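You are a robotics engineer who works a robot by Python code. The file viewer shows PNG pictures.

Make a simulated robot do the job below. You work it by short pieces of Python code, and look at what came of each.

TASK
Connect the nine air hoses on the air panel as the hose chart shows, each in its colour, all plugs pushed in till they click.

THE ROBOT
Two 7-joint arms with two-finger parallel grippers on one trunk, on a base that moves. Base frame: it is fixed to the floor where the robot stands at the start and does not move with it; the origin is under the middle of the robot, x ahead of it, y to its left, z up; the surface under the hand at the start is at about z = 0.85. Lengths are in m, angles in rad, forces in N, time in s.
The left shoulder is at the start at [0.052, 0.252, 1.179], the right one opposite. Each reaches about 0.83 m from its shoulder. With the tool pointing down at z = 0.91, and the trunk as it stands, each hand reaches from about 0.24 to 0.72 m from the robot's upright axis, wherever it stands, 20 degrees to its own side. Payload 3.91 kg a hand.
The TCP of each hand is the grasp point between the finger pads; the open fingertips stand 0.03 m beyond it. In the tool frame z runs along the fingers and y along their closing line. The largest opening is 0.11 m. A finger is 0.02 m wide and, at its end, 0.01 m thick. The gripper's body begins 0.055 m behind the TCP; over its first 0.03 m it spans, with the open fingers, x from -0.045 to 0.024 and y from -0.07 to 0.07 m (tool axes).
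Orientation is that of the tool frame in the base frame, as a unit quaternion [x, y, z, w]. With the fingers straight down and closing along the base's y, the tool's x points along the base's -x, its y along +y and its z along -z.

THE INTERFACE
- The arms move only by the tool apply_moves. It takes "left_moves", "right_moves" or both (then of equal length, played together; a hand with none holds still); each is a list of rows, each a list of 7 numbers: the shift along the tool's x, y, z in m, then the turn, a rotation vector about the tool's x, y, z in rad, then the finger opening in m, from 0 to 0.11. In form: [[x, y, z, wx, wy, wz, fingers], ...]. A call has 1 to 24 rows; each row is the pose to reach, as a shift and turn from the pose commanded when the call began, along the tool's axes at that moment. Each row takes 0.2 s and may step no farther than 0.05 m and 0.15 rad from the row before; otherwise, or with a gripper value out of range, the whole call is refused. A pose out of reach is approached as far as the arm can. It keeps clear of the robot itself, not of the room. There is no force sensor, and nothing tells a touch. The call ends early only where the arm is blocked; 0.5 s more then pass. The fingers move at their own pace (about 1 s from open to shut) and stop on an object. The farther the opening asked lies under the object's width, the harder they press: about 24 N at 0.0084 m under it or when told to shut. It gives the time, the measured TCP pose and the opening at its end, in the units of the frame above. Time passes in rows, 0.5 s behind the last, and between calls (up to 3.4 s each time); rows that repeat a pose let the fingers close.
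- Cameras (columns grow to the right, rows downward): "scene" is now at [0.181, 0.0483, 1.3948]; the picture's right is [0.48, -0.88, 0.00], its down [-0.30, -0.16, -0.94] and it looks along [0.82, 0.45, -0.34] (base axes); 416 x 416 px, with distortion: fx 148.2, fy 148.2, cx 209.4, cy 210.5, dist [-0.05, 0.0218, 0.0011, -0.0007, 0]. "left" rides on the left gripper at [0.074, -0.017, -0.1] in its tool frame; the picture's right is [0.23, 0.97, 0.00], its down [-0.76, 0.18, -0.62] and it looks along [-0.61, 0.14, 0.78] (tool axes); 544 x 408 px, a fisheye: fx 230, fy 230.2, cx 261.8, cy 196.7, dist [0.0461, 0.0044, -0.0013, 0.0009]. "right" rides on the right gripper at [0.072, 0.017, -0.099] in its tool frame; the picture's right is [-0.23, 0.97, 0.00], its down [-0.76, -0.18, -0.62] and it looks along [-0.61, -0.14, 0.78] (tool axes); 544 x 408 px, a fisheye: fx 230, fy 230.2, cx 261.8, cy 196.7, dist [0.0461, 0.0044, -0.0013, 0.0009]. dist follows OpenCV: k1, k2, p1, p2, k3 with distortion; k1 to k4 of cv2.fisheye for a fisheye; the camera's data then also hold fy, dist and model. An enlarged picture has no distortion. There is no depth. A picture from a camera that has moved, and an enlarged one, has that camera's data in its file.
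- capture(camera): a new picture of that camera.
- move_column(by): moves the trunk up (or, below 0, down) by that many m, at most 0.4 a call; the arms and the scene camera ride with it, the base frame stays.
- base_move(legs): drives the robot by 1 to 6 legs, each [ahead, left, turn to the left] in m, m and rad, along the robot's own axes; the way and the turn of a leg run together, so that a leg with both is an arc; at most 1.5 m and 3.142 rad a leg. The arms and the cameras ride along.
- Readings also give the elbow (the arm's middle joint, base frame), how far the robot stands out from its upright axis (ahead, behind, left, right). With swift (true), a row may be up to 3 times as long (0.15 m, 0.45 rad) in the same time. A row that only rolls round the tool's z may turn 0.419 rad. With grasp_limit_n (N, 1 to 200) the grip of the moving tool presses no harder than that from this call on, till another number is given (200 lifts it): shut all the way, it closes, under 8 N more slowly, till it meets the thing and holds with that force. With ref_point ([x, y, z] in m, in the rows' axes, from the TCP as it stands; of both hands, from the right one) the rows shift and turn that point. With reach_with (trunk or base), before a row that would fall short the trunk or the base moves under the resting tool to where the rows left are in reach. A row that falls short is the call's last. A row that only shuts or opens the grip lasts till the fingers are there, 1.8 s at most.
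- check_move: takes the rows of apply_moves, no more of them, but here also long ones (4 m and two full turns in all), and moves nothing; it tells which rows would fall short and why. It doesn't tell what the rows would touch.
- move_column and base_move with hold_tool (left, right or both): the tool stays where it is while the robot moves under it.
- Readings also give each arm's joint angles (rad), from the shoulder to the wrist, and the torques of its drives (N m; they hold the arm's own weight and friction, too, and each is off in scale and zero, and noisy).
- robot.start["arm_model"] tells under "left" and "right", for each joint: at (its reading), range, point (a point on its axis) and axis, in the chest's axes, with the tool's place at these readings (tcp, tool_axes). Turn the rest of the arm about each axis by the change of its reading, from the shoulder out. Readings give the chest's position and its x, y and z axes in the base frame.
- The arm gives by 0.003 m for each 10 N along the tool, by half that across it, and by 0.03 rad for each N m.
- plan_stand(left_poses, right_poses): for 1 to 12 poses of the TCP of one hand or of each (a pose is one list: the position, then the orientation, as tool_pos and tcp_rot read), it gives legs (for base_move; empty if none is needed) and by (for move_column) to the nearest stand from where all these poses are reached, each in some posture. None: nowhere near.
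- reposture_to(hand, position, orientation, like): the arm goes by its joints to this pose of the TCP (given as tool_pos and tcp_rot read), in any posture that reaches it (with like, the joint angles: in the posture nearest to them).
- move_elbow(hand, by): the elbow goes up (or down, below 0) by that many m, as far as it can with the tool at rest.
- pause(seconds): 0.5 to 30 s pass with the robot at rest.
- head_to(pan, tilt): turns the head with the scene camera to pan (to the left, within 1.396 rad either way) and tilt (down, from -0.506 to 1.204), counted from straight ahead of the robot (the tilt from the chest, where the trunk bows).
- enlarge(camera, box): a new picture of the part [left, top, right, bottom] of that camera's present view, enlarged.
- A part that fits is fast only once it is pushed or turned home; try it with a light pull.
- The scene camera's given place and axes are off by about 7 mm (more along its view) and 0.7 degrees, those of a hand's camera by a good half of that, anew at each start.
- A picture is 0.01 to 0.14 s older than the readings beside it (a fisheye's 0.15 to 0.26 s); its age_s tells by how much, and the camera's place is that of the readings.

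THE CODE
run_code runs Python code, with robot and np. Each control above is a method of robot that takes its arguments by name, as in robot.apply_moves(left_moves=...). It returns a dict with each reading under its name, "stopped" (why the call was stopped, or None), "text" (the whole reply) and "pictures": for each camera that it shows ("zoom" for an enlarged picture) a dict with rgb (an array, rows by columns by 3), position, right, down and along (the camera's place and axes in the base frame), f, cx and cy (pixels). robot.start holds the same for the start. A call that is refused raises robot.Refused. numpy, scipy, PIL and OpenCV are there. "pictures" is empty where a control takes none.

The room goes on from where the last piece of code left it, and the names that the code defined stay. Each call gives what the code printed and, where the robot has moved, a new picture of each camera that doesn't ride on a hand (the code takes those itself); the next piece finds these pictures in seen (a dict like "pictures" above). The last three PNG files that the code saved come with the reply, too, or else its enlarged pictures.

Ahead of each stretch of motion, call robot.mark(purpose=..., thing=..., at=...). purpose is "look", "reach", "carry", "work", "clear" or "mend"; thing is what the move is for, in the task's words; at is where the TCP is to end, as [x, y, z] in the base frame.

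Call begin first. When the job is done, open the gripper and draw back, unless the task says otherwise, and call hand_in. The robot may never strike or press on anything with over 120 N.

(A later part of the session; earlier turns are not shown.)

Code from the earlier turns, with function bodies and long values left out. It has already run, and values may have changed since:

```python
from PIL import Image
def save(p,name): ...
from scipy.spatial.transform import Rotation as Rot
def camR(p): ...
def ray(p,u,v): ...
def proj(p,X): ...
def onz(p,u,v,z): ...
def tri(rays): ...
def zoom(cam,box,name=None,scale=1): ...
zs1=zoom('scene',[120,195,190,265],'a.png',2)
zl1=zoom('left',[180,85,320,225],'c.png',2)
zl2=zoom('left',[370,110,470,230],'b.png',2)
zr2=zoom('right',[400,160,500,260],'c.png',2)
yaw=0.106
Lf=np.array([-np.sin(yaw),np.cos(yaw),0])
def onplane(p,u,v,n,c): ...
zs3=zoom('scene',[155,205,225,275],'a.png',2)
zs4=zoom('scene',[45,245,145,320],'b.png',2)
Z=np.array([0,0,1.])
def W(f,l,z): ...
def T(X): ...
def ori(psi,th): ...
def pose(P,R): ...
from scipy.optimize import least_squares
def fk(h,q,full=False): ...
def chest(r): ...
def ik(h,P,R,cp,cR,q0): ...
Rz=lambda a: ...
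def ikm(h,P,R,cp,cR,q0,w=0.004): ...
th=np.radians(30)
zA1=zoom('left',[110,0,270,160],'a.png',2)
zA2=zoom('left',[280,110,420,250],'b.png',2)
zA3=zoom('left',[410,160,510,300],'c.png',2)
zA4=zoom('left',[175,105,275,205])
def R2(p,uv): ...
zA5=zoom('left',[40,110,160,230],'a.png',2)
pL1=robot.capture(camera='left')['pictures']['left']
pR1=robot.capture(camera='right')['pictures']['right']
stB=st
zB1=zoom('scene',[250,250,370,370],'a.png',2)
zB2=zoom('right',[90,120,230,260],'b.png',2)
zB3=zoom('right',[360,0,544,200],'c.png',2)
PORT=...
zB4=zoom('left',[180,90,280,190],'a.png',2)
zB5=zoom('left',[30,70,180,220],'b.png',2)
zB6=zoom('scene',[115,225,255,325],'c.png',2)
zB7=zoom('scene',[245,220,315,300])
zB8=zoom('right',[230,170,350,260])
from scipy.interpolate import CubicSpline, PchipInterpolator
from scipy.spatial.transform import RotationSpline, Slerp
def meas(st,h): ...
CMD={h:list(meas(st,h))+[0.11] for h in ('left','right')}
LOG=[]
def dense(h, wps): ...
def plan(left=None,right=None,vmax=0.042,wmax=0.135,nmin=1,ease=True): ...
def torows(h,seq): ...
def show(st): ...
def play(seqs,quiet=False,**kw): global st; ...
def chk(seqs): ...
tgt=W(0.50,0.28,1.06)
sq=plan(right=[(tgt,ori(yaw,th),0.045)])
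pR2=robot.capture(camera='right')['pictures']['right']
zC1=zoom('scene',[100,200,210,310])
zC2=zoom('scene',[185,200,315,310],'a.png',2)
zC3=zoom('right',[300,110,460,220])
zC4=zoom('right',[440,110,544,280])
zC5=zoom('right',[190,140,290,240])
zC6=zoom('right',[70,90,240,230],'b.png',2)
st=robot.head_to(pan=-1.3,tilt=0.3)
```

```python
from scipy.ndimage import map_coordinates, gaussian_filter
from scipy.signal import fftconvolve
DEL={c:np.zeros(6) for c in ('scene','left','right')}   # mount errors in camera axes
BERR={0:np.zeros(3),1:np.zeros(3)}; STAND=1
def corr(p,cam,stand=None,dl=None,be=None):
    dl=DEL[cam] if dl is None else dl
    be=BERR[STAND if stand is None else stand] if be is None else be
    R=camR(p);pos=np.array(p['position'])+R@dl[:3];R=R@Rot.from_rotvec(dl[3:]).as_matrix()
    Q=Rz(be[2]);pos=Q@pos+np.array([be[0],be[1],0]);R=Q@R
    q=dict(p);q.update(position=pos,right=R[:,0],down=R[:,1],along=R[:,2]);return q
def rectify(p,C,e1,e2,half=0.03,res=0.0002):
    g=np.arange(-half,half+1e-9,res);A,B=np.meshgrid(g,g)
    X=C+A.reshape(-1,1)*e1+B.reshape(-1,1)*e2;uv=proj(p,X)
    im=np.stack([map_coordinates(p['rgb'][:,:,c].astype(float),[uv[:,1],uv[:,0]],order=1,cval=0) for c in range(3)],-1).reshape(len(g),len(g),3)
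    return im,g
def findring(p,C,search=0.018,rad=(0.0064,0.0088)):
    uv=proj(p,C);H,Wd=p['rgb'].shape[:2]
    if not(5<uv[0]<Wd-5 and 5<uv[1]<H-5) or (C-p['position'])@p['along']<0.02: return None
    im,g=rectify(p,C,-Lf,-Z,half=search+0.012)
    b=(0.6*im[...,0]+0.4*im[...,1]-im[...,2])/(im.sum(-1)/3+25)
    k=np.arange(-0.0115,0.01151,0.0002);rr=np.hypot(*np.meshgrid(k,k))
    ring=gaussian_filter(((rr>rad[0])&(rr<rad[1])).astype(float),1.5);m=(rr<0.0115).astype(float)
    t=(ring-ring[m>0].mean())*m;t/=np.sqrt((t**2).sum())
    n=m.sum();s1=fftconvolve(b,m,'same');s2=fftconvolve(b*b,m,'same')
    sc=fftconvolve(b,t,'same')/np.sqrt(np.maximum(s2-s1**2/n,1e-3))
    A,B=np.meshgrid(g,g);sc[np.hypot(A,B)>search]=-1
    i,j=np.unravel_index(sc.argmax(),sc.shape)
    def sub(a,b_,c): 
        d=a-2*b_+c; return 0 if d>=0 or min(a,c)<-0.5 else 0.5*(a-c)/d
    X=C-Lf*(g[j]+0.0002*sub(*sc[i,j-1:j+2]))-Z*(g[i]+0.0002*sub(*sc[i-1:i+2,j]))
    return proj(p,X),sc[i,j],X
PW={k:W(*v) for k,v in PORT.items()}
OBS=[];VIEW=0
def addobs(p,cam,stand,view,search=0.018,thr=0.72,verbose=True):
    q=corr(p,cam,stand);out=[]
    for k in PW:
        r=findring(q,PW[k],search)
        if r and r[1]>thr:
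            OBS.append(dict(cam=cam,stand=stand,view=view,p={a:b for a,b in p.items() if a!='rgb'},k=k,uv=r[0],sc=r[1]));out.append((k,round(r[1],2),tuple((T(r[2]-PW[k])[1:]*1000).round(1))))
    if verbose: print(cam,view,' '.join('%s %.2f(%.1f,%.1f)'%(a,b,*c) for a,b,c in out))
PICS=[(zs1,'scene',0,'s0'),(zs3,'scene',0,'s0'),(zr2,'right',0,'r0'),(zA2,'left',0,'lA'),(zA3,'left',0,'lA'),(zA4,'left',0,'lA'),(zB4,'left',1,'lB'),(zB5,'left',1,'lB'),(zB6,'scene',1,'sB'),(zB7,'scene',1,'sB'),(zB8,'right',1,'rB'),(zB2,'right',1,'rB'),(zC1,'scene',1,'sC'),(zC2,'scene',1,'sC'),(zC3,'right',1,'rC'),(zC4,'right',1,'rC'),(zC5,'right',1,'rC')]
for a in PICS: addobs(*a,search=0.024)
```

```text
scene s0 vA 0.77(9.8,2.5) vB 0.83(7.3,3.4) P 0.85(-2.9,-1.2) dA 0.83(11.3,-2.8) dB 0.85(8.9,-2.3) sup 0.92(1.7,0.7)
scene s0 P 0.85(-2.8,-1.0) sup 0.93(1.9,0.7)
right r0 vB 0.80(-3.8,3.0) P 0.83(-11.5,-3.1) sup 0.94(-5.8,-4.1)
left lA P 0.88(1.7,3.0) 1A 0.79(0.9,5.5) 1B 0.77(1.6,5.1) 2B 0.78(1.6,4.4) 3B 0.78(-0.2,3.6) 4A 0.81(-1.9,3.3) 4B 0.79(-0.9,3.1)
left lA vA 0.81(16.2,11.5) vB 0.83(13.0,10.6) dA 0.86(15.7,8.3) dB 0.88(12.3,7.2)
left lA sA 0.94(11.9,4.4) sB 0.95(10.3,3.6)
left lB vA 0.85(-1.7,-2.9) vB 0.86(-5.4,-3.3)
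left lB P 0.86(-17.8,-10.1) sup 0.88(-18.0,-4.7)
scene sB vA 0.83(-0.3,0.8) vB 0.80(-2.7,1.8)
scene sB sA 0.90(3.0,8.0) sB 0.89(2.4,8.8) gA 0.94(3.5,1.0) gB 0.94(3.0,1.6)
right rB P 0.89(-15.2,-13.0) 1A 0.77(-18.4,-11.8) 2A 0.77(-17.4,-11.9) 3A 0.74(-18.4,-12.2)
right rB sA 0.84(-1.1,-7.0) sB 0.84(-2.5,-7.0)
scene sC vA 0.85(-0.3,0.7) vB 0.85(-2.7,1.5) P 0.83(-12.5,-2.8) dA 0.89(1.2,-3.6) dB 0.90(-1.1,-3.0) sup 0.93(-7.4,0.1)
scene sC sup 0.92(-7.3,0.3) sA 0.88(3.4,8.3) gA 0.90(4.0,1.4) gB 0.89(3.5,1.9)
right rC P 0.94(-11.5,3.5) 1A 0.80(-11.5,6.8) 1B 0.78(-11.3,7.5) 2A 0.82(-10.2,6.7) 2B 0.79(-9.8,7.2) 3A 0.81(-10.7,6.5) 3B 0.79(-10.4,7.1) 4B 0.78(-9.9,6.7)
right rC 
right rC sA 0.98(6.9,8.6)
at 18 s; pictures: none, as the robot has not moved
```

```python
def findring(p,C,search=0.018,rad=(0.0062,0.0088)):
    uv=proj(p,C);H,Wd=p['rgb'].shape[:2]
    if not(5<uv[0]<Wd-5 and 5<uv[1]<H-5) or (C-p['position'])@p['along']<0.02: return None
    im,g=rectify(p,C,-Lf,-Z,half=search+0.012)
    b=(0.6*im[...,0]+0.4*im[...,1]-im[...,2])
    k=np.arange(-0.0116,0.01161,0.0002);rr=np.hypot(*np.meshgrid(k,k))
    ring=gaussian_filter(((rr>rad[0])&(rr<rad[1])).astype(float),2.5);m=(rr<0.0115).astype(float)
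    t=(ring-ring[m>0].mean())*m;t/=np.sqrt((t**2).sum())
    n=m.sum();s1=fftconvolve(b,m,'same');s2=fftconvolve(b*b,m,'same')
    sc=fftconvolve(b,t,'same')/np.sqrt(np.maximum(s2-s1**2/n,0)+n*1.0)
    A,B=np.meshgrid(g,g);sc[np.hypot(A,B)>search]=-1
    i,j=np.unravel_index(sc.argmax(),sc.shape)
    def sub(a,b_,c): 
        d=a-2*b_+c; return 0 if d>=0 or min(a,c)<-0.5 else 0.5*(a-c)/d
    X=C-Lf*(g[j]+0.0002*sub(*sc[i,j-1:j+2]))-Z*(g[i]+0.0002*sub(*sc[i-1:i+2,j]))
    return proj(p,X),sc[i,j],X
OBS=[]
for a in PICS: addobs(*a,search=0.024,thr=0.75)
KEYS=list(PW)
EXTRA=[]  # extra residual functions
def BA(verbose=True):
    global VERR
    cams=['scene','left','right'];views=sorted({o['view'] for o in OBS});stands=[s for s in BERR if s!=1]
    def unpack(x):
        P={k:x[3*i:3*i+3] for i,k in enumerate(KEYS)};n=3*len(KEYS)
        D={c:x[n+6*i:n+6*i+6] for i,c in enumerate(cams)};n+=18
        B={s:x[n+3*i:n+3*i+3] for i,s in enumerate(stands)};B[1]=np.zeros(3);n+=3*len(stands)
        V={v:x[n+6*i:n+6*i+6] for i,v in enumerate(views)}
        return P,D,B,V
    groups={}
    for o in OBS: groups.setdefault((o['view'],o['cam'],o['stand'],o['p']['f'],o['p']['cx'],o['p']['cy']),[]).append(o)
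    def res(x,det=False):
        P,D,B,V=unpack(x);r=[];dd=[]
        for key,os_ in groups.items():
            o=os_[0];q=corr(o['p'],o['cam'],None,D[o['cam']]+V[o['view']],B[o['stand']])
            X=np.array([P[o['k']] for o in os_]);e=np.atleast_2d(proj(q,X))-np.array([o['uv'] for o in os_])
            dep=(X-q['position'])@q['along'];dist=np.linalg.norm(X-q['position'],axis=1)
            em=e*(dep/q['f'])[:,None]
            sig=np.maximum(0.0001,0.0005*dist)*(dist/dep)
            r.append((em/sig[:,None]).ravel());dd.append((o['view'],np.abs(em).max()*1000))
        for c in cams: r.append(D[c]/(np.array([.005,.005,.008,.01,.01,.01]) if c=='scene' else np.array([.003,.003,.004,.006,.006,.006])))
        for s in stands: r.append(B[s]/np.array([.01,.01,.01]))
        for v in views: r.append(V[v]/np.array([.0004,.0004,.0004,.0015,.0015,.0015]))
        for k in KEYS: r.append((P[k]-W(*PORT[k]))/0.05)
        for f in EXTRA: r.append(f(P,D,B,V))
        return dd if det else np.concatenate(r)
    x0=np.concatenate([PW[k] for k in KEYS]+[DEL[c] for c in cams]+[BERR[s] for s in stands]+[np.zeros(6)]*len(views))
    s=least_squares(res,x0,x_scale=0.001,loss='soft_l1',f_scale=2)
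    P,D,B,V=unpack(s.x);PW.update(P);DEL.update(D);BERR.update(B);VERR=V
    cov=np.linalg.inv(s.jac.T@s.jac);sd=np.sqrt(np.diag(cov));Ps,Ds,_,_=unpack(sd)
    if verbose:
        print('cost',s.cost,len(OBS))
        for k in KEYS: print(k,T(PW[k]),(Ps[k]*1000).round(1))
        for c in cams: print(c,(DEL[c]*1000).round(1),(Ds[c]*1000).round(1))
        print(BERR);print([(a,round(b,2)) for a,b in res(s.x,True)])
        print({v:(V[v]*1000).round(1).tolist() for v in V})
BA()
```

```text
scene s0 vA 0.76(10.7,2.0) vB 0.81(8.0,3.0) P 0.85(-2.4,-1.5) 1A 0.88(-1.7,1.0) 1B 0.84(-1.7,1.3) 2A 0.91(-0.9,1.7) 2B 0.86(-0.8,2.0) 3A 0.92(-1.9,2.4) 3B 0.89(-1.9,2.8) dA 0.83(11.9,-3.0) dB 0.86(9.3,-2.4) sup 0.91(1.8,0.7)
scene s0 P 0.84(-2.2,-1.4) 1A 0.88(-1.5,1.2) 1B 0.81(-1.4,1.5) 2A 0.89(-0.6,1.8) 2B 0.87(-0.6,2.3) 3A 0.92(-1.7,2.6) 3B 0.89(-1.7,3.0) 4A 0.92(-1.5,3.3) 4B 0.90(-1.5,3.8) sup 0.93(2.0,0.7)
right r0 vB 0.75(-3.2,2.7) P 0.81(-11.0,-3.5) 1A 0.84(-9.2,-2.2) 1B 0.79(-8.8,-1.5) 2A 0.87(-7.5,-2.3) 2B 0.79(-7.2,-1.6) 3A 0.88(-7.8,-2.3) 3B 0.82(-7.6,-1.6) 4A 0.89(-7.1,-2.4) 4B 0.84(-6.9,-1.7) sup 0.93(-5.6,-4.1)
left lA P 0.89(2.1,2.8) 1A 0.88(1.0,5.3) 1B 0.87(1.9,4.8) 2B 0.89(1.8,4.2) 3B 0.89(-0.0,3.5) 4A 0.91(-1.7,3.1) 4B 0.91(-0.8,2.8)
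left lA vA 0.78(16.9,11.1) vB 0.79(13.7,10.3) dA 0.85(16.1,8.3) dB 0.88(12.6,7.2)
left lA sA 0.95(12.0,4.3) sB 0.95(10.3,3.5)
left lB vA 0.83(-1.5,-3.1) vB 0.84(-5.3,-3.5)
left lB P 0.86(-17.9,-10.3) sup 0.89(-18.0,-4.6)
scene sB vA 0.78(0.1,0.4) vB 0.79(-2.4,1.2) 1A 0.86(-15.2,-1.1) 2A 0.85(-14.0,-0.3) 2B 0.78(-14.0,-0.3) 3A 0.84(-15.0,0.3) 3B 0.78(-14.9,0.5) 4A 0.83(-14.5,1.1) 4B 0.83(-14.5,1.3)
scene sB sA 0.92(3.0,7.6) sB 0.92(2.4,8.6) gA 0.97(3.5,1.1) gB 0.98(3.0,1.6)
right rB P 0.88(-15.1,-13.2) 1A 0.89(-18.3,-12.1) 1B 0.81(-18.2,-12.3) 2A 0.90(-17.4,-12.2) 2B 0.83(-17.2,-12.2) 3A 0.90(-18.3,-12.3) 3B 0.82(-18.2,-12.2) 4A 0.85(-18.3,-12.5) 4B 0.84(-18.2,-12.1)
right rB sA 0.79(-1.1,-7.2) sB 0.80(-2.5,-7.1)
scene sC vA 0.86(-0.0,0.2) vB 0.86(-2.5,1.2) P 0.83(-12.4,-3.2) 1A 0.90(-15.1,-1.1) 1B 0.76(-15.1,-1.3) 2A 0.89(-14.1,-0.6) 2B 0.87(-14.1,-0.5) dA 0.92(1.3,-3.6) dB 0.93(-1.0,-2.9) sup 0.93(-7.3,0.1)
scene sC 2A 0.88(-14.0,-0.3) 2B 0.84(-14.0,-0.2) 3A 0.88(-14.7,0.5) 3B 0.84(-14.9,0.7) 4A 0.88(-14.4,1.3) 4B 0.88(-14.5,1.4) sup 0.91(-7.1,0.3) sA 0.86(3.5,8.1) gA 0.92(4.0,1.3) gB 0.92(3.4,1.9)
right rC P 0.94(-11.3,3.4) 1A 0.93(-11.4,6.8) 1B 0.90(-11.0,7.2) 2A 0.94(-10.0,6.6) 2B 0.92(-9.7,7.1) 3A 0.94(-10.6,6.4) 3B 0.93(-10.3,7.0) 4B 0.94(-9.8,6.8)
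right rC 
right rC sA 0.97(7.0,8.7)
cost 17.740818690918903 103
vA [0.7027 0.7288 0.9503] [2.2 2.2 2.4]
vB [0.7035 0.6686 0.9503] [2.1 2.1 2.3]
P [0.7047 0.5572 0.9494] [2.  2.  2.3]
1A [0.7052 0.5051 0.9814] [1.9 2.  2.2]
1B [0.7053 0.5051 0.9313] [2.  2.  2.3]
2A [0.7058 0.4531 0.9814] [1.9 2.  2.2]
2B [0.706  0.4531 0.9312] [2.  2.  2.3]
3A [0.7065 0.401  0.9814] [1.9 2.  2.2]
3B [0.7067 0.401  0.9312] [2.  2.  2.3]
4A [0.7072 0.3489 0.9813] [2.  2.  2.2]
4B [0.7074 0.3489 0.9311] [2.1 2.  2.3]
dA [0.702  0.7153 1.121 ] [2.1 2.3 2.1]
dB [0.703  0.6553 1.1209] [2.  2.2 2.1]
sup [0.7056 0.445  1.1219] [1.8 2.  2. ]
sA [0.7083 0.2147 0.9506] [2.3 2.2 2.2]
sB [0.7089 0.1548 0.9506] [2.7 2.4 2.5]
gA [0.719  0.2195 1.1141] [40.1 13.6 23.5]
gB [0.7193 0.1582 1.1143] [39.2 17.9 22.6]
scene [-2.7  3.7 -5.4  5.4  1.4  1.7] [2.1 2.1 2.1 3.2 3.1 2.2]
left [ -1.2   2.9  -1.    0.8  -3.6 -15.9] [1.9 1.9 1.9 3.3 3.1 2.2]
right [ -0.3   0.2 -10.7  -5.    3.7  -6.7] [1.9 1.9 2.1 3.4 2.2 2.6]
{0: array([-0.0015, -0.0005,  0.0008]), 1: array([0., 0., 0.])}
[('s0', np.float64(0.17)), ('s0', np.float64(0.19)), ('r0', np.float64(0.22)), ('lA', np.float64(0.08)), ('lA', np.float64(0.17)), ('lA', np.float64(0.09)), ('lB', np.float64(0.05)), ('lB', np.float64(0.12)), ('sB', np.float64(0.09)), ('sB', np.float64(0.17)), ('rB', np.float64(0.29)), ('rB', np.float64(0.13)), ('sC', np.float64(0.18)), ('sC', np.float64(0.13)), ('rC', np.float64(0.1)), ('rC', np.float64(0.04))]
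{'lA': [0.1, 0.1, -0.1, 0.3, 0.5, -1.5], 'lB': [-0.1, -0.0, 0.1, -0.3, -0.7, 0.8], 'r0': [-0.1, -0.0, 0.1, 0.2, -1.0, -0.1], 'rB': [0.1, 0.2, -0.1, -1.6, 1.3, -0.4], 'rC': [-0.1, -0.2, -0.1, 1.0, -0.0, 0.2], 's0': [0.0, 0.0, 0.0, -0.0, 1.1, -0.5], 'sB': [-0.0, 0.0, 0.1, 0.0, -0.7, -0.1], 'sC': [-0.0, -0.0, -0.1, 0.1, -0.3, 0.6]}
at 18 s; pictures: none, as the robot has not moved
```

```python
pts=np.array([PW[k] for k in KEYS if k not in('gA','gB')]);c=pts.mean(0);n=np.linalg.svd(pts-c)[2][2];n*=np.sign(n[0]);print(n,np.arctan2(n[1],n[0]),((pts-c)@n*1000).round(1))
yaw=float(np.arctan2(n[1],n[0]));F=np.array([np.cos(yaw),np.sin(yaw),0]);Lf=np.array([-np.sin(yaw),np.cos(yaw),0])
FP=c@F;print(FP)
for k in KEYS: PORT[k]=tuple(T(PW[k]));print(k,T(PW[k]))
def C0(p,c): return corr(p,c,0)
def C1(p,c): return corr(p,c,1)
for rs in [[R2(C0(zl1,'left'),(388,843)),R2(C0(zA1,'left'),(881,603)),R2(C1(zB1,'scene'),(208,562)),R2(C1(zC6,'right'),(893,332))],
           [R2(C0(zl1,'left'),(181,870)),R2(C0(zA1,'left'),(653,632)),R2(C1(zB1,'scene'),(346,504)),R2(C1(zC6,'right'),(692,449))],
           [R2(C0(zl1,'left'),(384,967)),R2(C0(zA1,'left'),(885,769)),R2(C1(zB1,'scene'),(150,429)),R2(C1(zC6,'right'),(981,470))],
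           [R2(C0(zl1,'left'),(213,812)),R2(C0(zA1,'left'),(675,550)),R2(C1(zB1,'scene'),(355,572)),R2(C1(zC6,'right'),(675,372))],
           [R2(C0(zA1,'left'),(632,841)),R2(C1(zB1,'scene'),(298,323)),R2(C1(zC6,'right'),(775,622))],
           [R2(C0(zA5,'left'),(766,646)),R2(C1(zB1,'scene'),(544,210))]]:
    X,e=tri(rs);print(T(X),np.round(e,4))
zt=0.838
print('back edge',T(onplane(C1(zC6,'right'),310/2,885/2,Z,zt)),T(onplane(C1(zC6,'right'),765/2,800/2,Z,zt)),T(onplane(C1(zB1,'scene'),340/2,135/2,Z,zt)),T(onplane(C1(zB1,'scene'),720/2,131/2,Z,zt)))
print('left back corner',T(onplane(C1(pL1,'left'),300,160,Z,zt)),'panel left foot',T(onplane(C1(pL1,'left'),290,108,Z,zt)))
print('panel top',T(onplane(C1(zC2,'scene'),795/2,178/2,F,0.76)),T(onplane(C1(zC2,'scene'),790/2,169/2,Z,1.24)))
```

```text
[0.9931 0.1169 0.0038] 0.11718300737238119 [-0.1  0.  -0.1  0.  -0.1  0.1  0.1  0.1  0.2  0.2  0.2 -0.3 -0.   0.3 -0.3 -0.4]
0.7107864538669927
vA [0.7108 0.7209 0.9503]
vB [0.7109 0.6607 0.9503]
P [0.7109 0.5493 0.9494]
1A [0.7108 0.4972 0.9814]
1B [0.7109 0.4972 0.9313]
2A [0.7109 0.4451 0.9814]
2B [0.7111 0.4452 0.9312]
3A [0.7109 0.393  0.9814]
3B [0.7112 0.3931 0.9312]
4A [0.711  0.3409 0.9813]
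4B [0.7112 0.341  0.9311]
dA [0.71   0.7074 1.121 ]
dB [0.7103 0.6474 1.1209]
sup [0.7105 0.4371 1.1219]
sA [0.7106 0.2068 0.9506]
sB [0.7105 0.1468 0.9506]
gA [0.7214 0.2114 1.1141]
gB [0.721  0.1501 1.1143]
[0.6042 0.1843 0.8614] [0.001  0.0006 0.0003 0.0004]
[0.6316 0.0973 0.8596] [0.0009 0.0007 0.0007 0.0004]
[0.6733 0.1841 0.8617] [0.0007 0.0008 0.0007 0.0008]
[0.6017 0.1114 0.8564] [0.0013 0.0009 0.0011 0.0013]
[0.7461 0.057  0.856 ] [0.0009 0.0014 0.0008]
[0.5623 0.1087 1.1136] [0.0002 0.0002]
back edge [ 0.9633 -0.4435  0.838 ] [ 0.9658 -0.0871  0.838 ] [ 0.9448 -0.0983  0.838 ] [ 0.943  -0.4228  0.838 ]
left back corner [0.9459 0.8782 0.838 ] panel left foot [0.7608 0.7944 0.838 ]
panel top [0.76   0.0446 1.2142] [0.703 0.092 1.24 ]
at 18 s; pictures: none, as the robot has not moved
```

```python
zt=0.852
def vline(obs):
    A=[];b=[]
    for p,uvs in obs:
        for uv in uvs:
            o,d=ray(p,*uv);n=np.array([-d[1],d[0]]);n/=np.linalg.norm(n);A.append(n);b.append(n@o[:2])
    x=np.linalg.lstsq(np.array(A),np.array(b),rcond=None)[0];return T([x[0],x[1],0]),np.array(A)@x-b
print(vline([(C0(zl2,'left'),[(332,288),(544,431)]),(C1(zB3,'right'),[(345,245),(522,270)]),(C0(zs4,'scene'),[(58,76),(102,182)])]))
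print('table left edge',T(onplane(C0(zl2,'left'),439,155,Z,zt)),T(onplane(C1(zB3,'right'),358,183,Z,zt)),T(onplane(C1(pL1,'left'),300,160,Z,zt)))
tgt=W(0.775,0.915,1.08);Rt=ori(yaw-0.35,np.radians(45))
sq=plan(left=[(tgt,Rt,0.045)]);chk(sq)
cp,cR=chest(st)
q=np.array(st['left_joint angles'])
for P,R_,g in sq['left']:
    q,e=ik('left',P,R_,cp,cR,q);print(T(P),q.round(2),round(e,4),T(cp+cR@fk('left',q,True)[2][3]))
```

```text
(array([0.4961, 1.0495, 0.    ]), array([-0.0025, -0.0038,  0.0056,  0.001 , -0.0001, -0.0002]))
table left edge [0.3075 0.8638 0.852 ] [0.3118 0.866  0.852 ] [0.9246 0.8717 0.852 ]
10 rows: left hand would fall short: row 7, 8, 9, 10 (row 7: joint 7 at its end (1 is at the shoulder); short by 0.01 m and 0.017 rad; another posture of the arm reaches the last pose; with reach_with the robot looks for a place from which the rows are in reach)
[0.5505 0.7463 1.1253] [ 2.11  1.22 -1.37  2.16 -1.76  1.49 -2.23] 0.0 [0.2675 0.9835 1.206 ]
[0.5714 0.762  1.1211] [ 2.09  1.24 -1.38  2.1  -1.78  1.42 -2.33] 0.0 [0.2641 0.9854 1.2021]
[0.5966 0.7809 1.116 ] [ 2.06  1.24 -1.39  2.   -1.79  1.34 -2.45] 0.0 [0.2629 0.9862 1.198 ]
[0.6249 0.8022 1.1103] [ 2.03  1.24 -1.4   1.89 -1.78  1.25 -2.58] 0.0 [0.2652 0.9854 1.1942]
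[0.6548 0.8247 1.1042] [ 2.    1.22 -1.4   1.75 -1.75  1.17 -2.74] 0.0 [0.2716 0.9825 1.1905]
[0.6847 0.8472 1.0982] [ 1.97  1.18 -1.39  1.6  -1.7   1.09 -2.9 ] 0.0 [0.2822 0.9771 1.1866]
[0.713  0.8684 1.0925] [ 2.21  1.14 -1.76  1.48 -1.57  0.91 -2.99] 0.0082 [0.2903 0.9704 1.2151]
[0.7382 0.8874 1.0874] [ 2.25  1.1  -1.86  1.4  -1.57  0.8  -2.99] 0.0248 [0.3002 0.9637 1.2209]
[0.7591 0.9031 1.0832] [ 2.26  1.07 -1.93  1.34 -1.57  0.71 -2.99] 0.0384 [0.3092 0.9573 1.2241]
[0.775 0.915 1.08 ] [ 2.26  1.04 -1.97  1.29 -1.57  0.65 -2.99] 0.0487 [0.3164 0.952  1.2256]
at 18 s; pictures: scene
```

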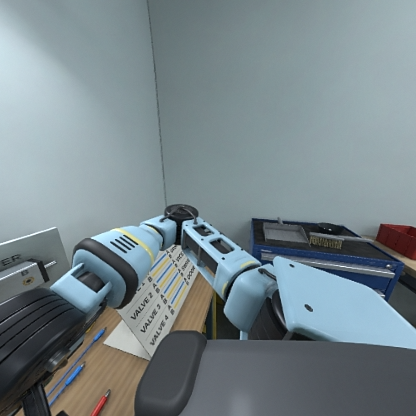

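```python
zD1=zoom('left',[360,0,544,260],'a.png',2)
save(robot.start['pictures']['scene'],'s0.png')
im=Image.fromarray(pR1['rgb'][0:260,340:544]).resize((816,1040),Image.LANCZOS);im.save('b.png')
zD2=zoom('left',[400,0,500,100],'c.png',2)
```

```text
at 18 s; pictures: s0.png, b.png, c.png
```

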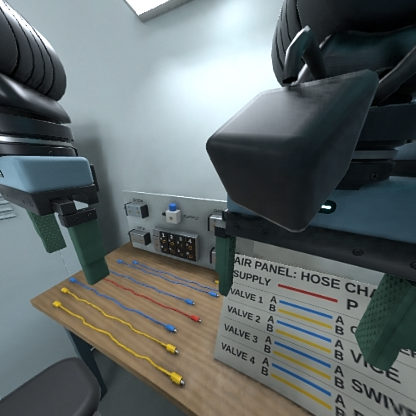

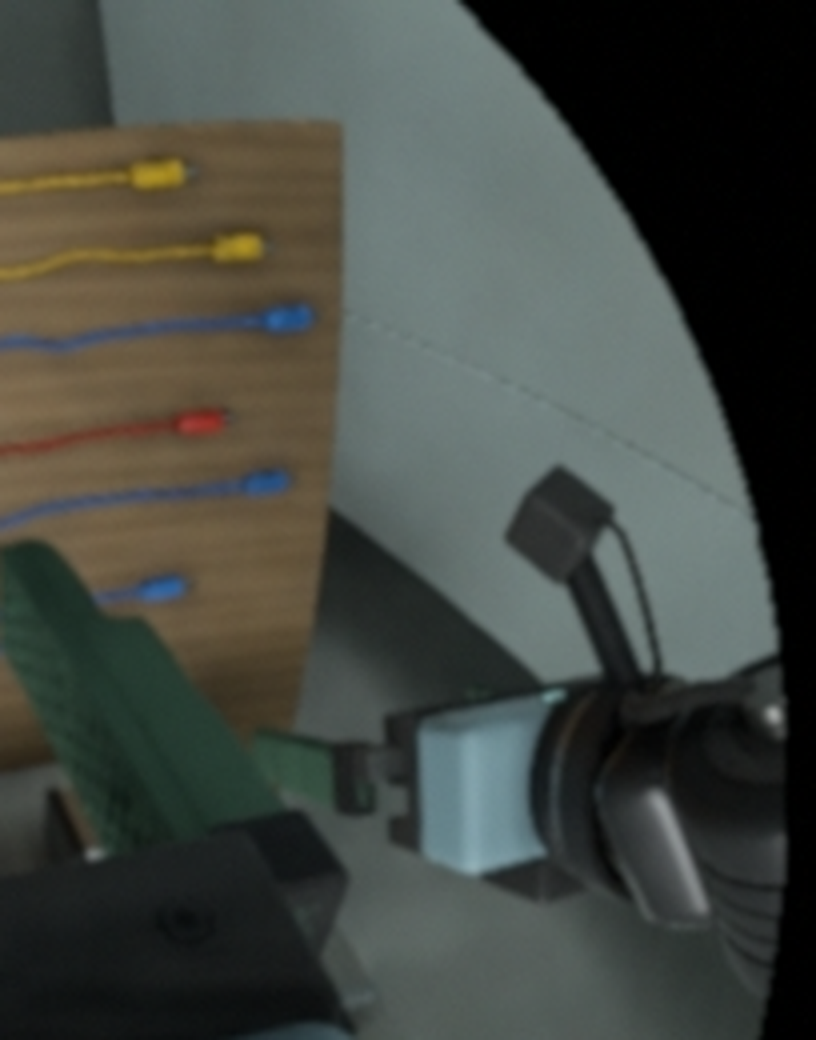

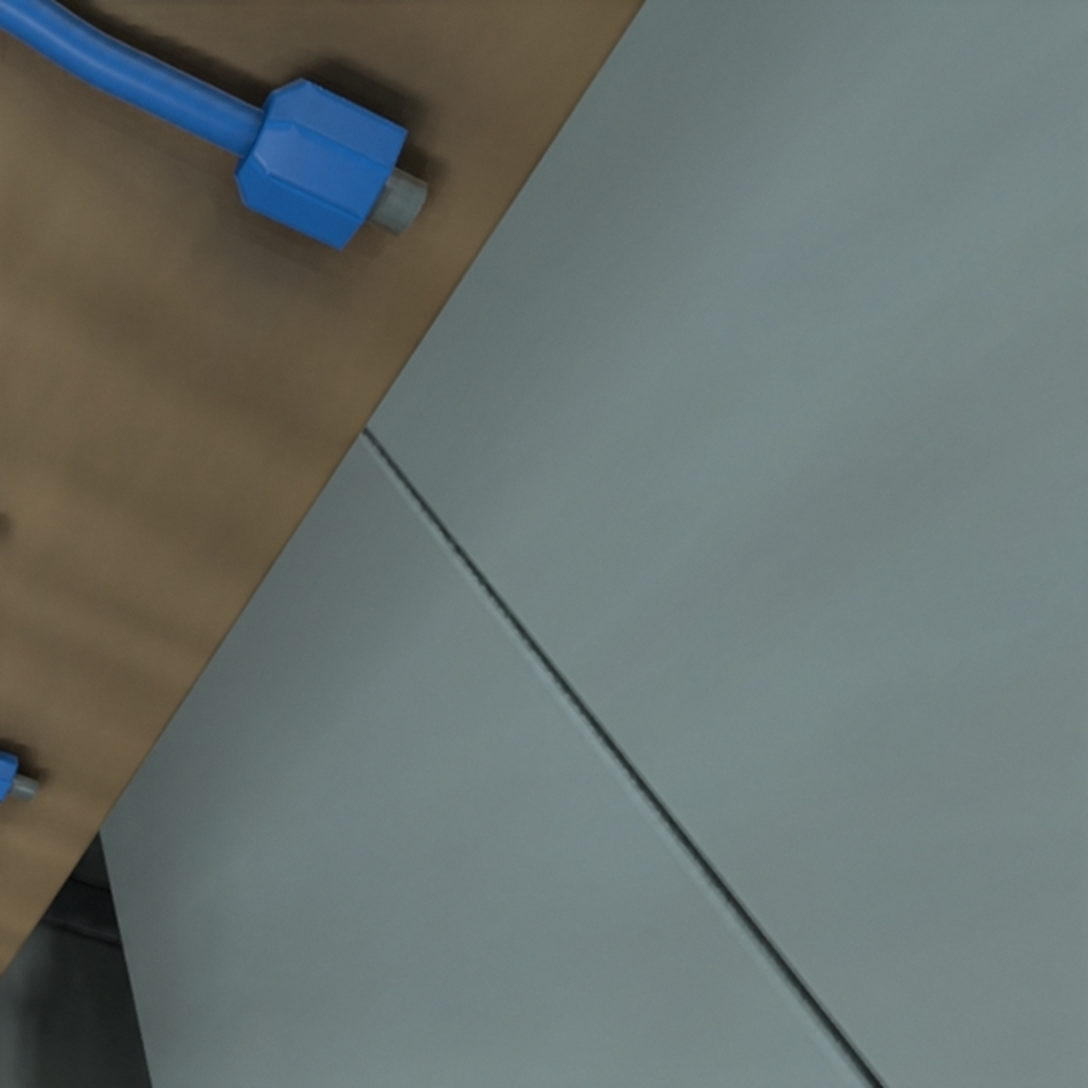

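```python
print(vline([(C0(zl2,'left'),[(332,288),(544,431)]),(C1(zD2,'left'),[(182,215),(439,544)]),(C1(pR1,'right'),[(340+346/4,314/4),(340+750/4,515/4)])]))
print(vline([(C0(zl2,'left'),[(221,423),(337,543)]),(C1(zD2,'left'),[(50,415),(76,544)]),(C1(pR1,'right'),[(340+331/4,505/4),(340+540/4,680/4)])]))
print(T(onplane(C0(zl2,'left'),105,59,Z,0.0)),T(onplane(C1(zB3,'right'),289,200,Z,0.0)),T(onplane(C1(zB3,'right'),300,78,Z,0.0)))
print(T([0.0155,0.4383,0]),T(st['left_elbow']))
```

```text
(array([0.5021, 1.0685, 0.    ]), array([-0.0014, -0.0026,  0.0015, -0.0017,  0.0035,  0.0007]))
(array([0.6731, 1.0203, 0.    ]), array([-0.0001, -0.0015, -0.0004, -0.0011,  0.001 ,  0.0021]))
[0.417  1.1045 0.    ] [0.3351 1.0943 0.    ] [-0.0903  1.0913  0.    ]
[0.0666 0.4335 0.    ] [0.2741 0.9824 1.2116]
at 18 s; pictures: none, as the robot has not moved
```

```python
def simq(h,seq,q=None,pr=True,last=False):
    cp,cR=chest(st);q=np.array(st[h+'_joint angles']) if q is None else q
    for i,(P,R_,g) in enumerate(seq):
        q,e=ik(h,P,R_,cp,cR,q)
        if pr and (not last or i==len(seq)-1): print(T(P).round(3),q.round(2),round(e,4),T(cp+cR@fk(h,q,True)[2][3]).round(3))
    return q
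for f,l,z,ps,tl in [(0.83,0.93,1.06,0.15,55),(0.82,0.93,1.04,0.25,50),(0.80,0.93,1.04,0.15,45),(0.85,0.94,1.05,0.3,60)]:
    tgt=W(f,l,z);Rt=ori(yaw+ps,np.radians(tl))
    sq=plan(left=[(tgt,Rt,0.045)]);chk(sq);simq('left',sq['left'],last=True)
    print('cam',T(tgt+Rt@np.array([0.074,-0.017,-0.1])))
```

```text
11 rows: every row is in reach
[0.83 0.93 1.06] [ 1.87  0.86 -1.43  0.95 -2.    0.68 -2.72] 0.0 [0.368 0.911 1.163]
cam [0.7096 0.8946 1.0567]
11 rows: every row is in reach
[0.82 0.93 1.04] [ 1.87  0.84 -1.46  0.97 -2.07  0.79 -2.58] 0.0 [0.371 0.907 1.162]
cam [0.7039 0.8828 1.0476]
11 rows: every row is in reach
[0.8  0.93 1.04] [ 1.88  0.9  -1.44  1.01 -1.91  0.86 -2.77] 0.0 [0.359 0.92  1.166]
cam [0.6809 0.8948 1.0584]
12 rows: every row is in reach
[0.85 0.94 1.05] [ 1.85  0.78 -1.47  0.86 -2.25  0.62 -2.42] 0.0 [0.384 0.891 1.155]
cam [0.7369 0.8872 1.0359]
at 18 s; pictures: scene
```

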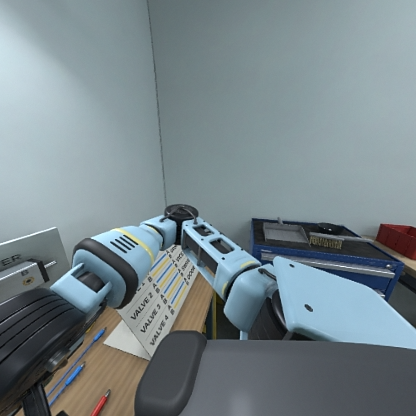

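```python
tgt=W(0.825,0.94,1.06);Rt=ori(yaw+0.12,np.radians(55))
sq=plan(left=[(W(0.68,0.885,1.09),ori(yaw+0.1,np.radians(44)),0.05),(tgt,Rt,0.045)]);r=chk(sq);simq('left',sq['left'])
if 'every row' in r['text']:
    robot.mark(purpose='look',thing='fourth yellow hose',at=tgt.tolist())
    st=robot.head_to(pan=0.0,tilt=0.45)
    play(sq)
    pL3=robot.capture(camera='left')['pictures']['left'];Image.fromarray(pL3['rgb']).resize((1088,816),Image.LANCZOS).save('a.png')
```

```text
11 rows: every row is in reach
[0.547 0.754 1.125] [ 2.11  1.24 -1.38  2.18 -1.78  1.5  -2.2 ] 0.0 [0.261 0.986 1.205]
[0.564 0.778 1.12 ] [ 2.09  1.28 -1.39  2.13 -1.82  1.44 -2.26] 0.0 [0.252 0.991 1.201]
[0.586 0.805 1.113] [ 2.06  1.3  -1.4   2.06 -1.87  1.36 -2.33] 0.0 [0.245 0.994 1.196]
[0.613 0.833 1.107] [ 2.03  1.3  -1.42  1.96 -1.91  1.28 -2.38] 0.0 [0.245 0.994 1.192]
[0.643 0.859 1.099] [ 2.    1.29 -1.43  1.85 -1.96  1.18 -2.43] 0.0 [0.251 0.992 1.189]
[0.675 0.882 1.091] [ 1.97  1.25 -1.44  1.72 -1.99  1.09 -2.47] 0.0 [0.263 0.987 1.185]
[0.709 0.901 1.083] [ 1.95  1.19 -1.45  1.58 -2.01  0.98 -2.52] 0.0 [0.279 0.979 1.181]
[0.743 0.916 1.076] [ 1.92  1.12 -1.45  1.42 -2.01  0.89 -2.58] 0.0 [0.3   0.967 1.176]
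[0.775 0.927 1.07 ] [ 1.9   1.04 -1.45  1.26 -2.    0.8  -2.65] 0.0 [0.322 0.952 1.171]
[0.803 0.935 1.064] [ 1.88  0.96 -1.44  1.1  -1.97  0.72 -2.73] 0.0 [0.343 0.935 1.167]
[0.825 0.94  1.06 ] [ 1.87  0.88 -1.43  0.95 -1.93  0.67 -2.81] 0.0 [0.362 0.917 1.163]
t 23.3 stopped: None
left tcp [0.8223 0.9398 1.0599] err mm [-2.7 -0.2 -0.1] rot mrad [ 2.  1. -3.] w 0.0449 elbow [0.358 0.921 1.162] q [ 1.84  0.89 -1.4   0.96 -1.95  0.67 -2.81]
right tcp [0.5022 0.2757 1.0601] err mm [-0.9  1.3  0.1] rot mrad [ 1.  1. -2.] w 0.0448 elbow [ 0.372 -0.028  1.24 ] q [ 2.17  0.74 -1.66  2.32 -1.94  1.5  -1.55]
at 23 s; pictures: scene, a.png
```

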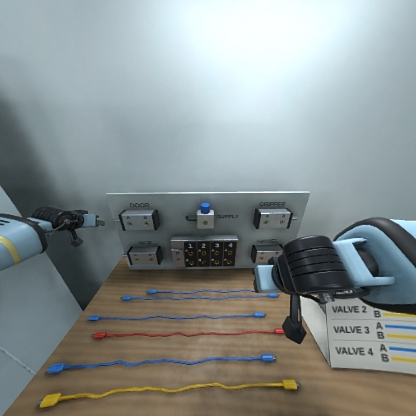

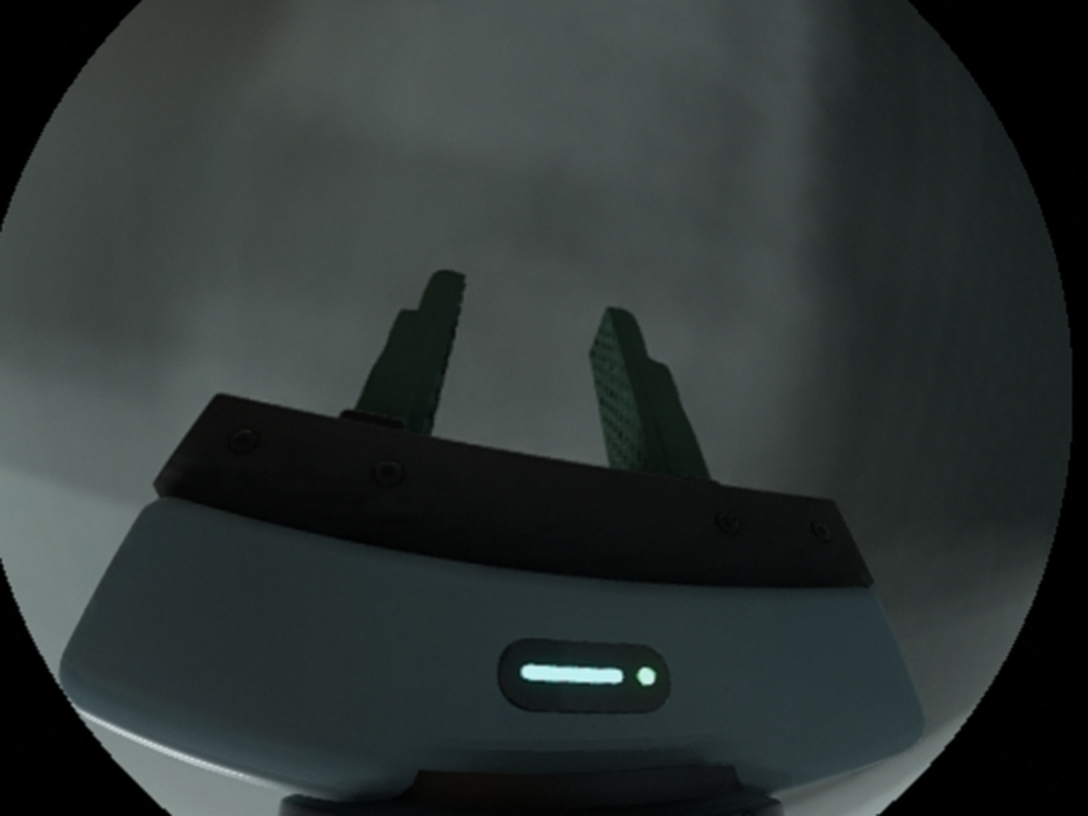

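```python
print(proj(C1(pL3,'left'),np.array([W(0.84,0.75,0.852),W(0.84,0.6,0.852),W(0.92,0.87,0.852),W(0.76,0.79,0.852)])))
p=zoom('left',[60,0,200,110],'a.png',2);print({k:v for k,v in p.items() if k!='rgb'})
p2=zoom('left',[30,0,330,200],'b.png',2);print({k:v for k,v in p2.items() if k!='rgb'})
```

```text
[[ 102.7033  -81.4239]
 [  -8.0223  -63.6284]
 [ 220.7589  -11.3824]
 [ 128.5649 -171.0992]]
{'position': array([0.5905, 0.9837, 1.0571]), 'right': array([-0.3529,  0.9172, -0.1849]), 'down': array([-0.1132,  0.1543,  0.9816]), 'along': array([0.9288, 0.3673, 0.0494]), 'f': 292.8, 'cx': 627.8, 'cy': 627.8, 'age_s': 0.259}
{'position': array([0.5905, 0.9837, 1.0571]), 'right': array([-0.3529,  0.9172, -0.1849]), 'down': array([-0.1132,  0.1543,  0.9816]), 'along': array([0.9288, 0.3673, 0.0494]), 'f': 214.6, 'cx': 460.1, 'cy': 460.1, 'age_s': 0.259}
at 23 s; pictures: a.png, b.png
```

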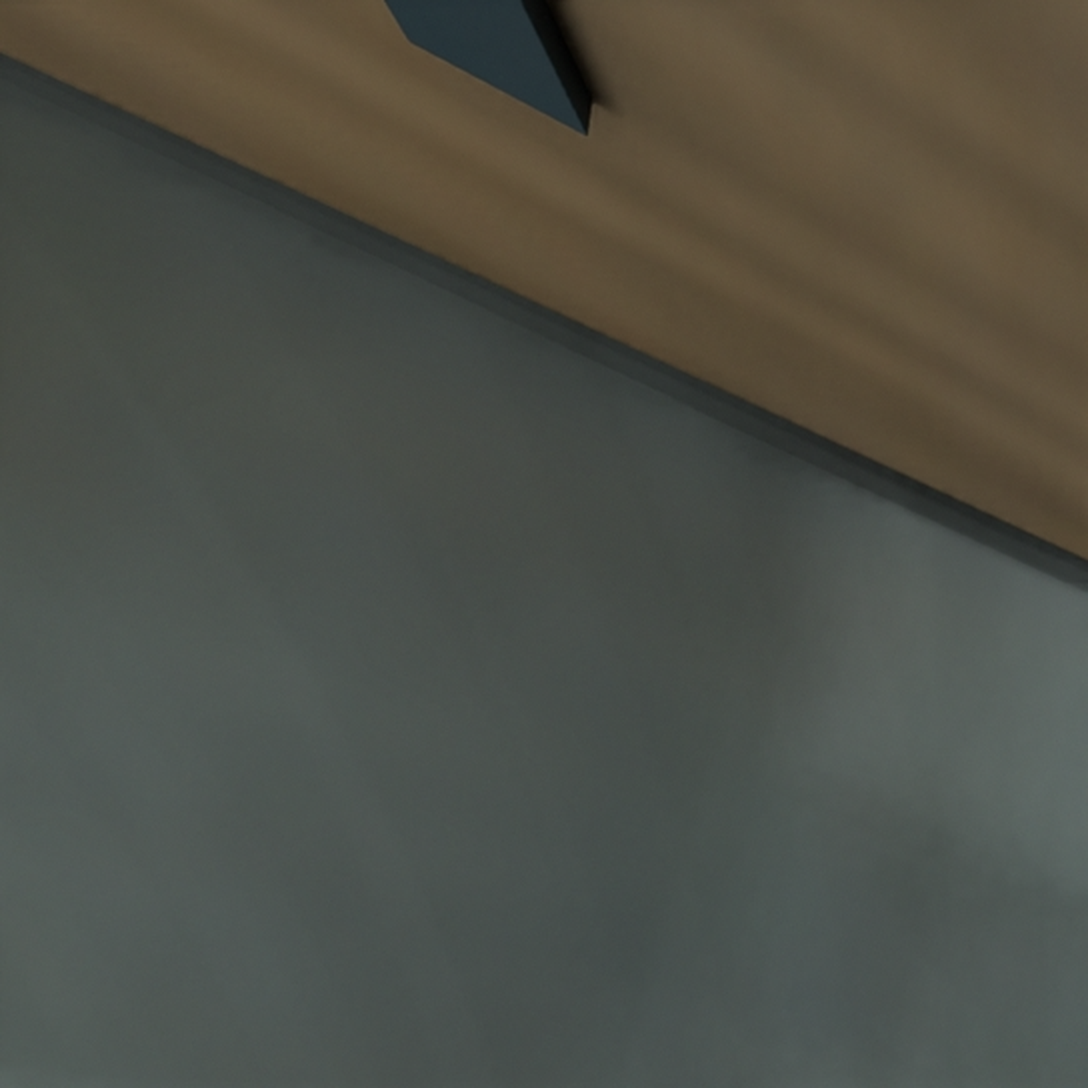

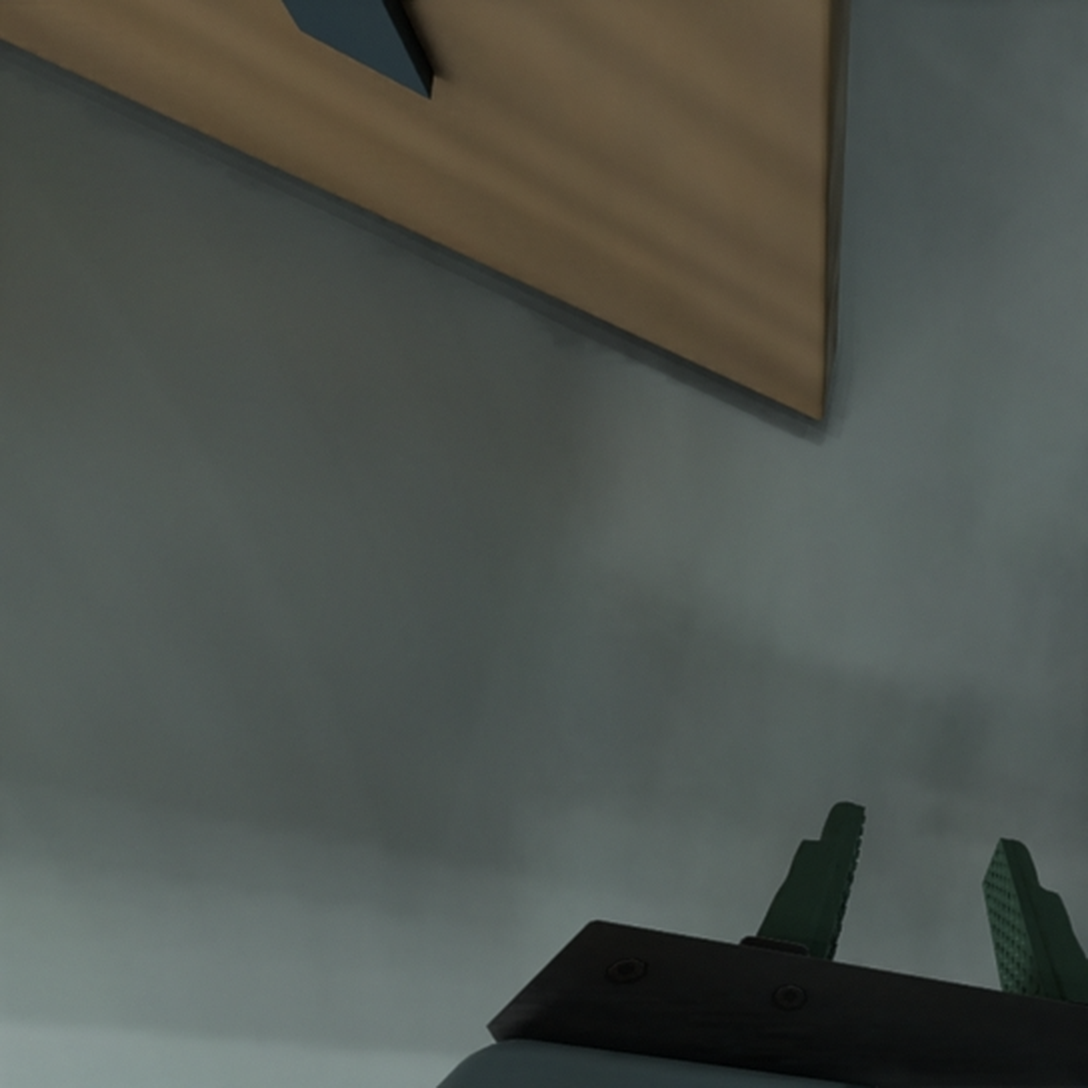

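```python
print(T(onplane(C1(p2,'left'),431/2,98/2,Z,0.858)),T(onplane(C1(p2,'left'),300/2,30/2,Z,0.858)))
stD=st
def toolcam(p,st,h):
    P,R=meas(st,h);q=dict(p);q.update(position=R.T@(np.array(p['position'])-P),right=R.T@p['right'],down=R.T@p['down'],along=R.T@p['along']);return q
fL=zoom('left',[195,115,345,245],'a.png',2);fR=zoom('right',[185,125,345,245],'b.png',2)
for p,h in((fL,'left'),(fR,'right')):
    q=toolcam(p,st,h);print({k:v for k,v in q.items() if k!='rgb'})
    q=toolcam(C1(p,h),st,h);w=st[h+'_width']/2
    print(2*proj(q,[[x,y,0.03] for y in(-w,w) for x in(0.01,-0.01)]))
q=toolcam(C1(zB6,'scene'),stB,'right')
for uv in [(783,200),(783,350),(800,100),(520,291),(699,290),(80,291),(214,100),(715,740),(780,742),(704,640)]: print(uv,onplane(q,uv[0]/2,uv[1]/2,np.array([1,0,0]),0.024 if uv[1]<400 else (0.01 if uv[1]>700 else -0.01)))
```

```text
[0.8808 0.7578 0.858 ] [0.8813 0.728  0.858 ]
{'position': array([ 0.0733, -0.0176, -0.0997]), 'right': array([0.2284, 0.9736, 0.0008]), 'down': array([-0.7606,  0.1789, -0.6243]), 'along': array([-0.6079,  0.142 ,  0.7813]), 'f': 777.0, 'cx': 240.3, 'cy': 334.9, 'age_s': 0.259}
[[294.5139 262.3687]
 [260.7904 449.2905]
 [764.9511 372.2398]
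 [696.4863 543.423 ]]
{'position': array([ 0.0742,  0.0169, -0.0982]), 'right': array([-0.228 ,  0.9736, -0.    ]), 'down': array([-0.7602, -0.1781, -0.6249]), 'along': array([-0.6083, -0.1425,  0.7807]), 'f': 732.5, 'cx': 260.0, 'cy': 313.0, 'age_s': 0.208}
[[296.4427 386.2975]
 [351.4069 536.5392]
 [716.6561 300.944 ]
 [741.8094 463.5081]]
(783, 200) [ 0.024  -0.0582 -0.0735]
(783, 350) [ 0.024  -0.0596 -0.0536]
(800, 100) [ 0.024  -0.0591 -0.0856]
(520, 291) [ 0.024  -0.0283 -0.0618]
(699, 290) [ 0.024  -0.0492 -0.0619]
(80, 291) [ 0.024   0.0231 -0.0619]
(214, 100) [ 0.024   0.0046 -0.0857]
(715, 740) [ 0.01   -0.0583  0.0322]
(780, 742) [ 0.01   -0.069   0.0327]
(704, 640) [-0.01   -0.0598  0.036 ]
at 23 s; pictures: a.png, b.png
```

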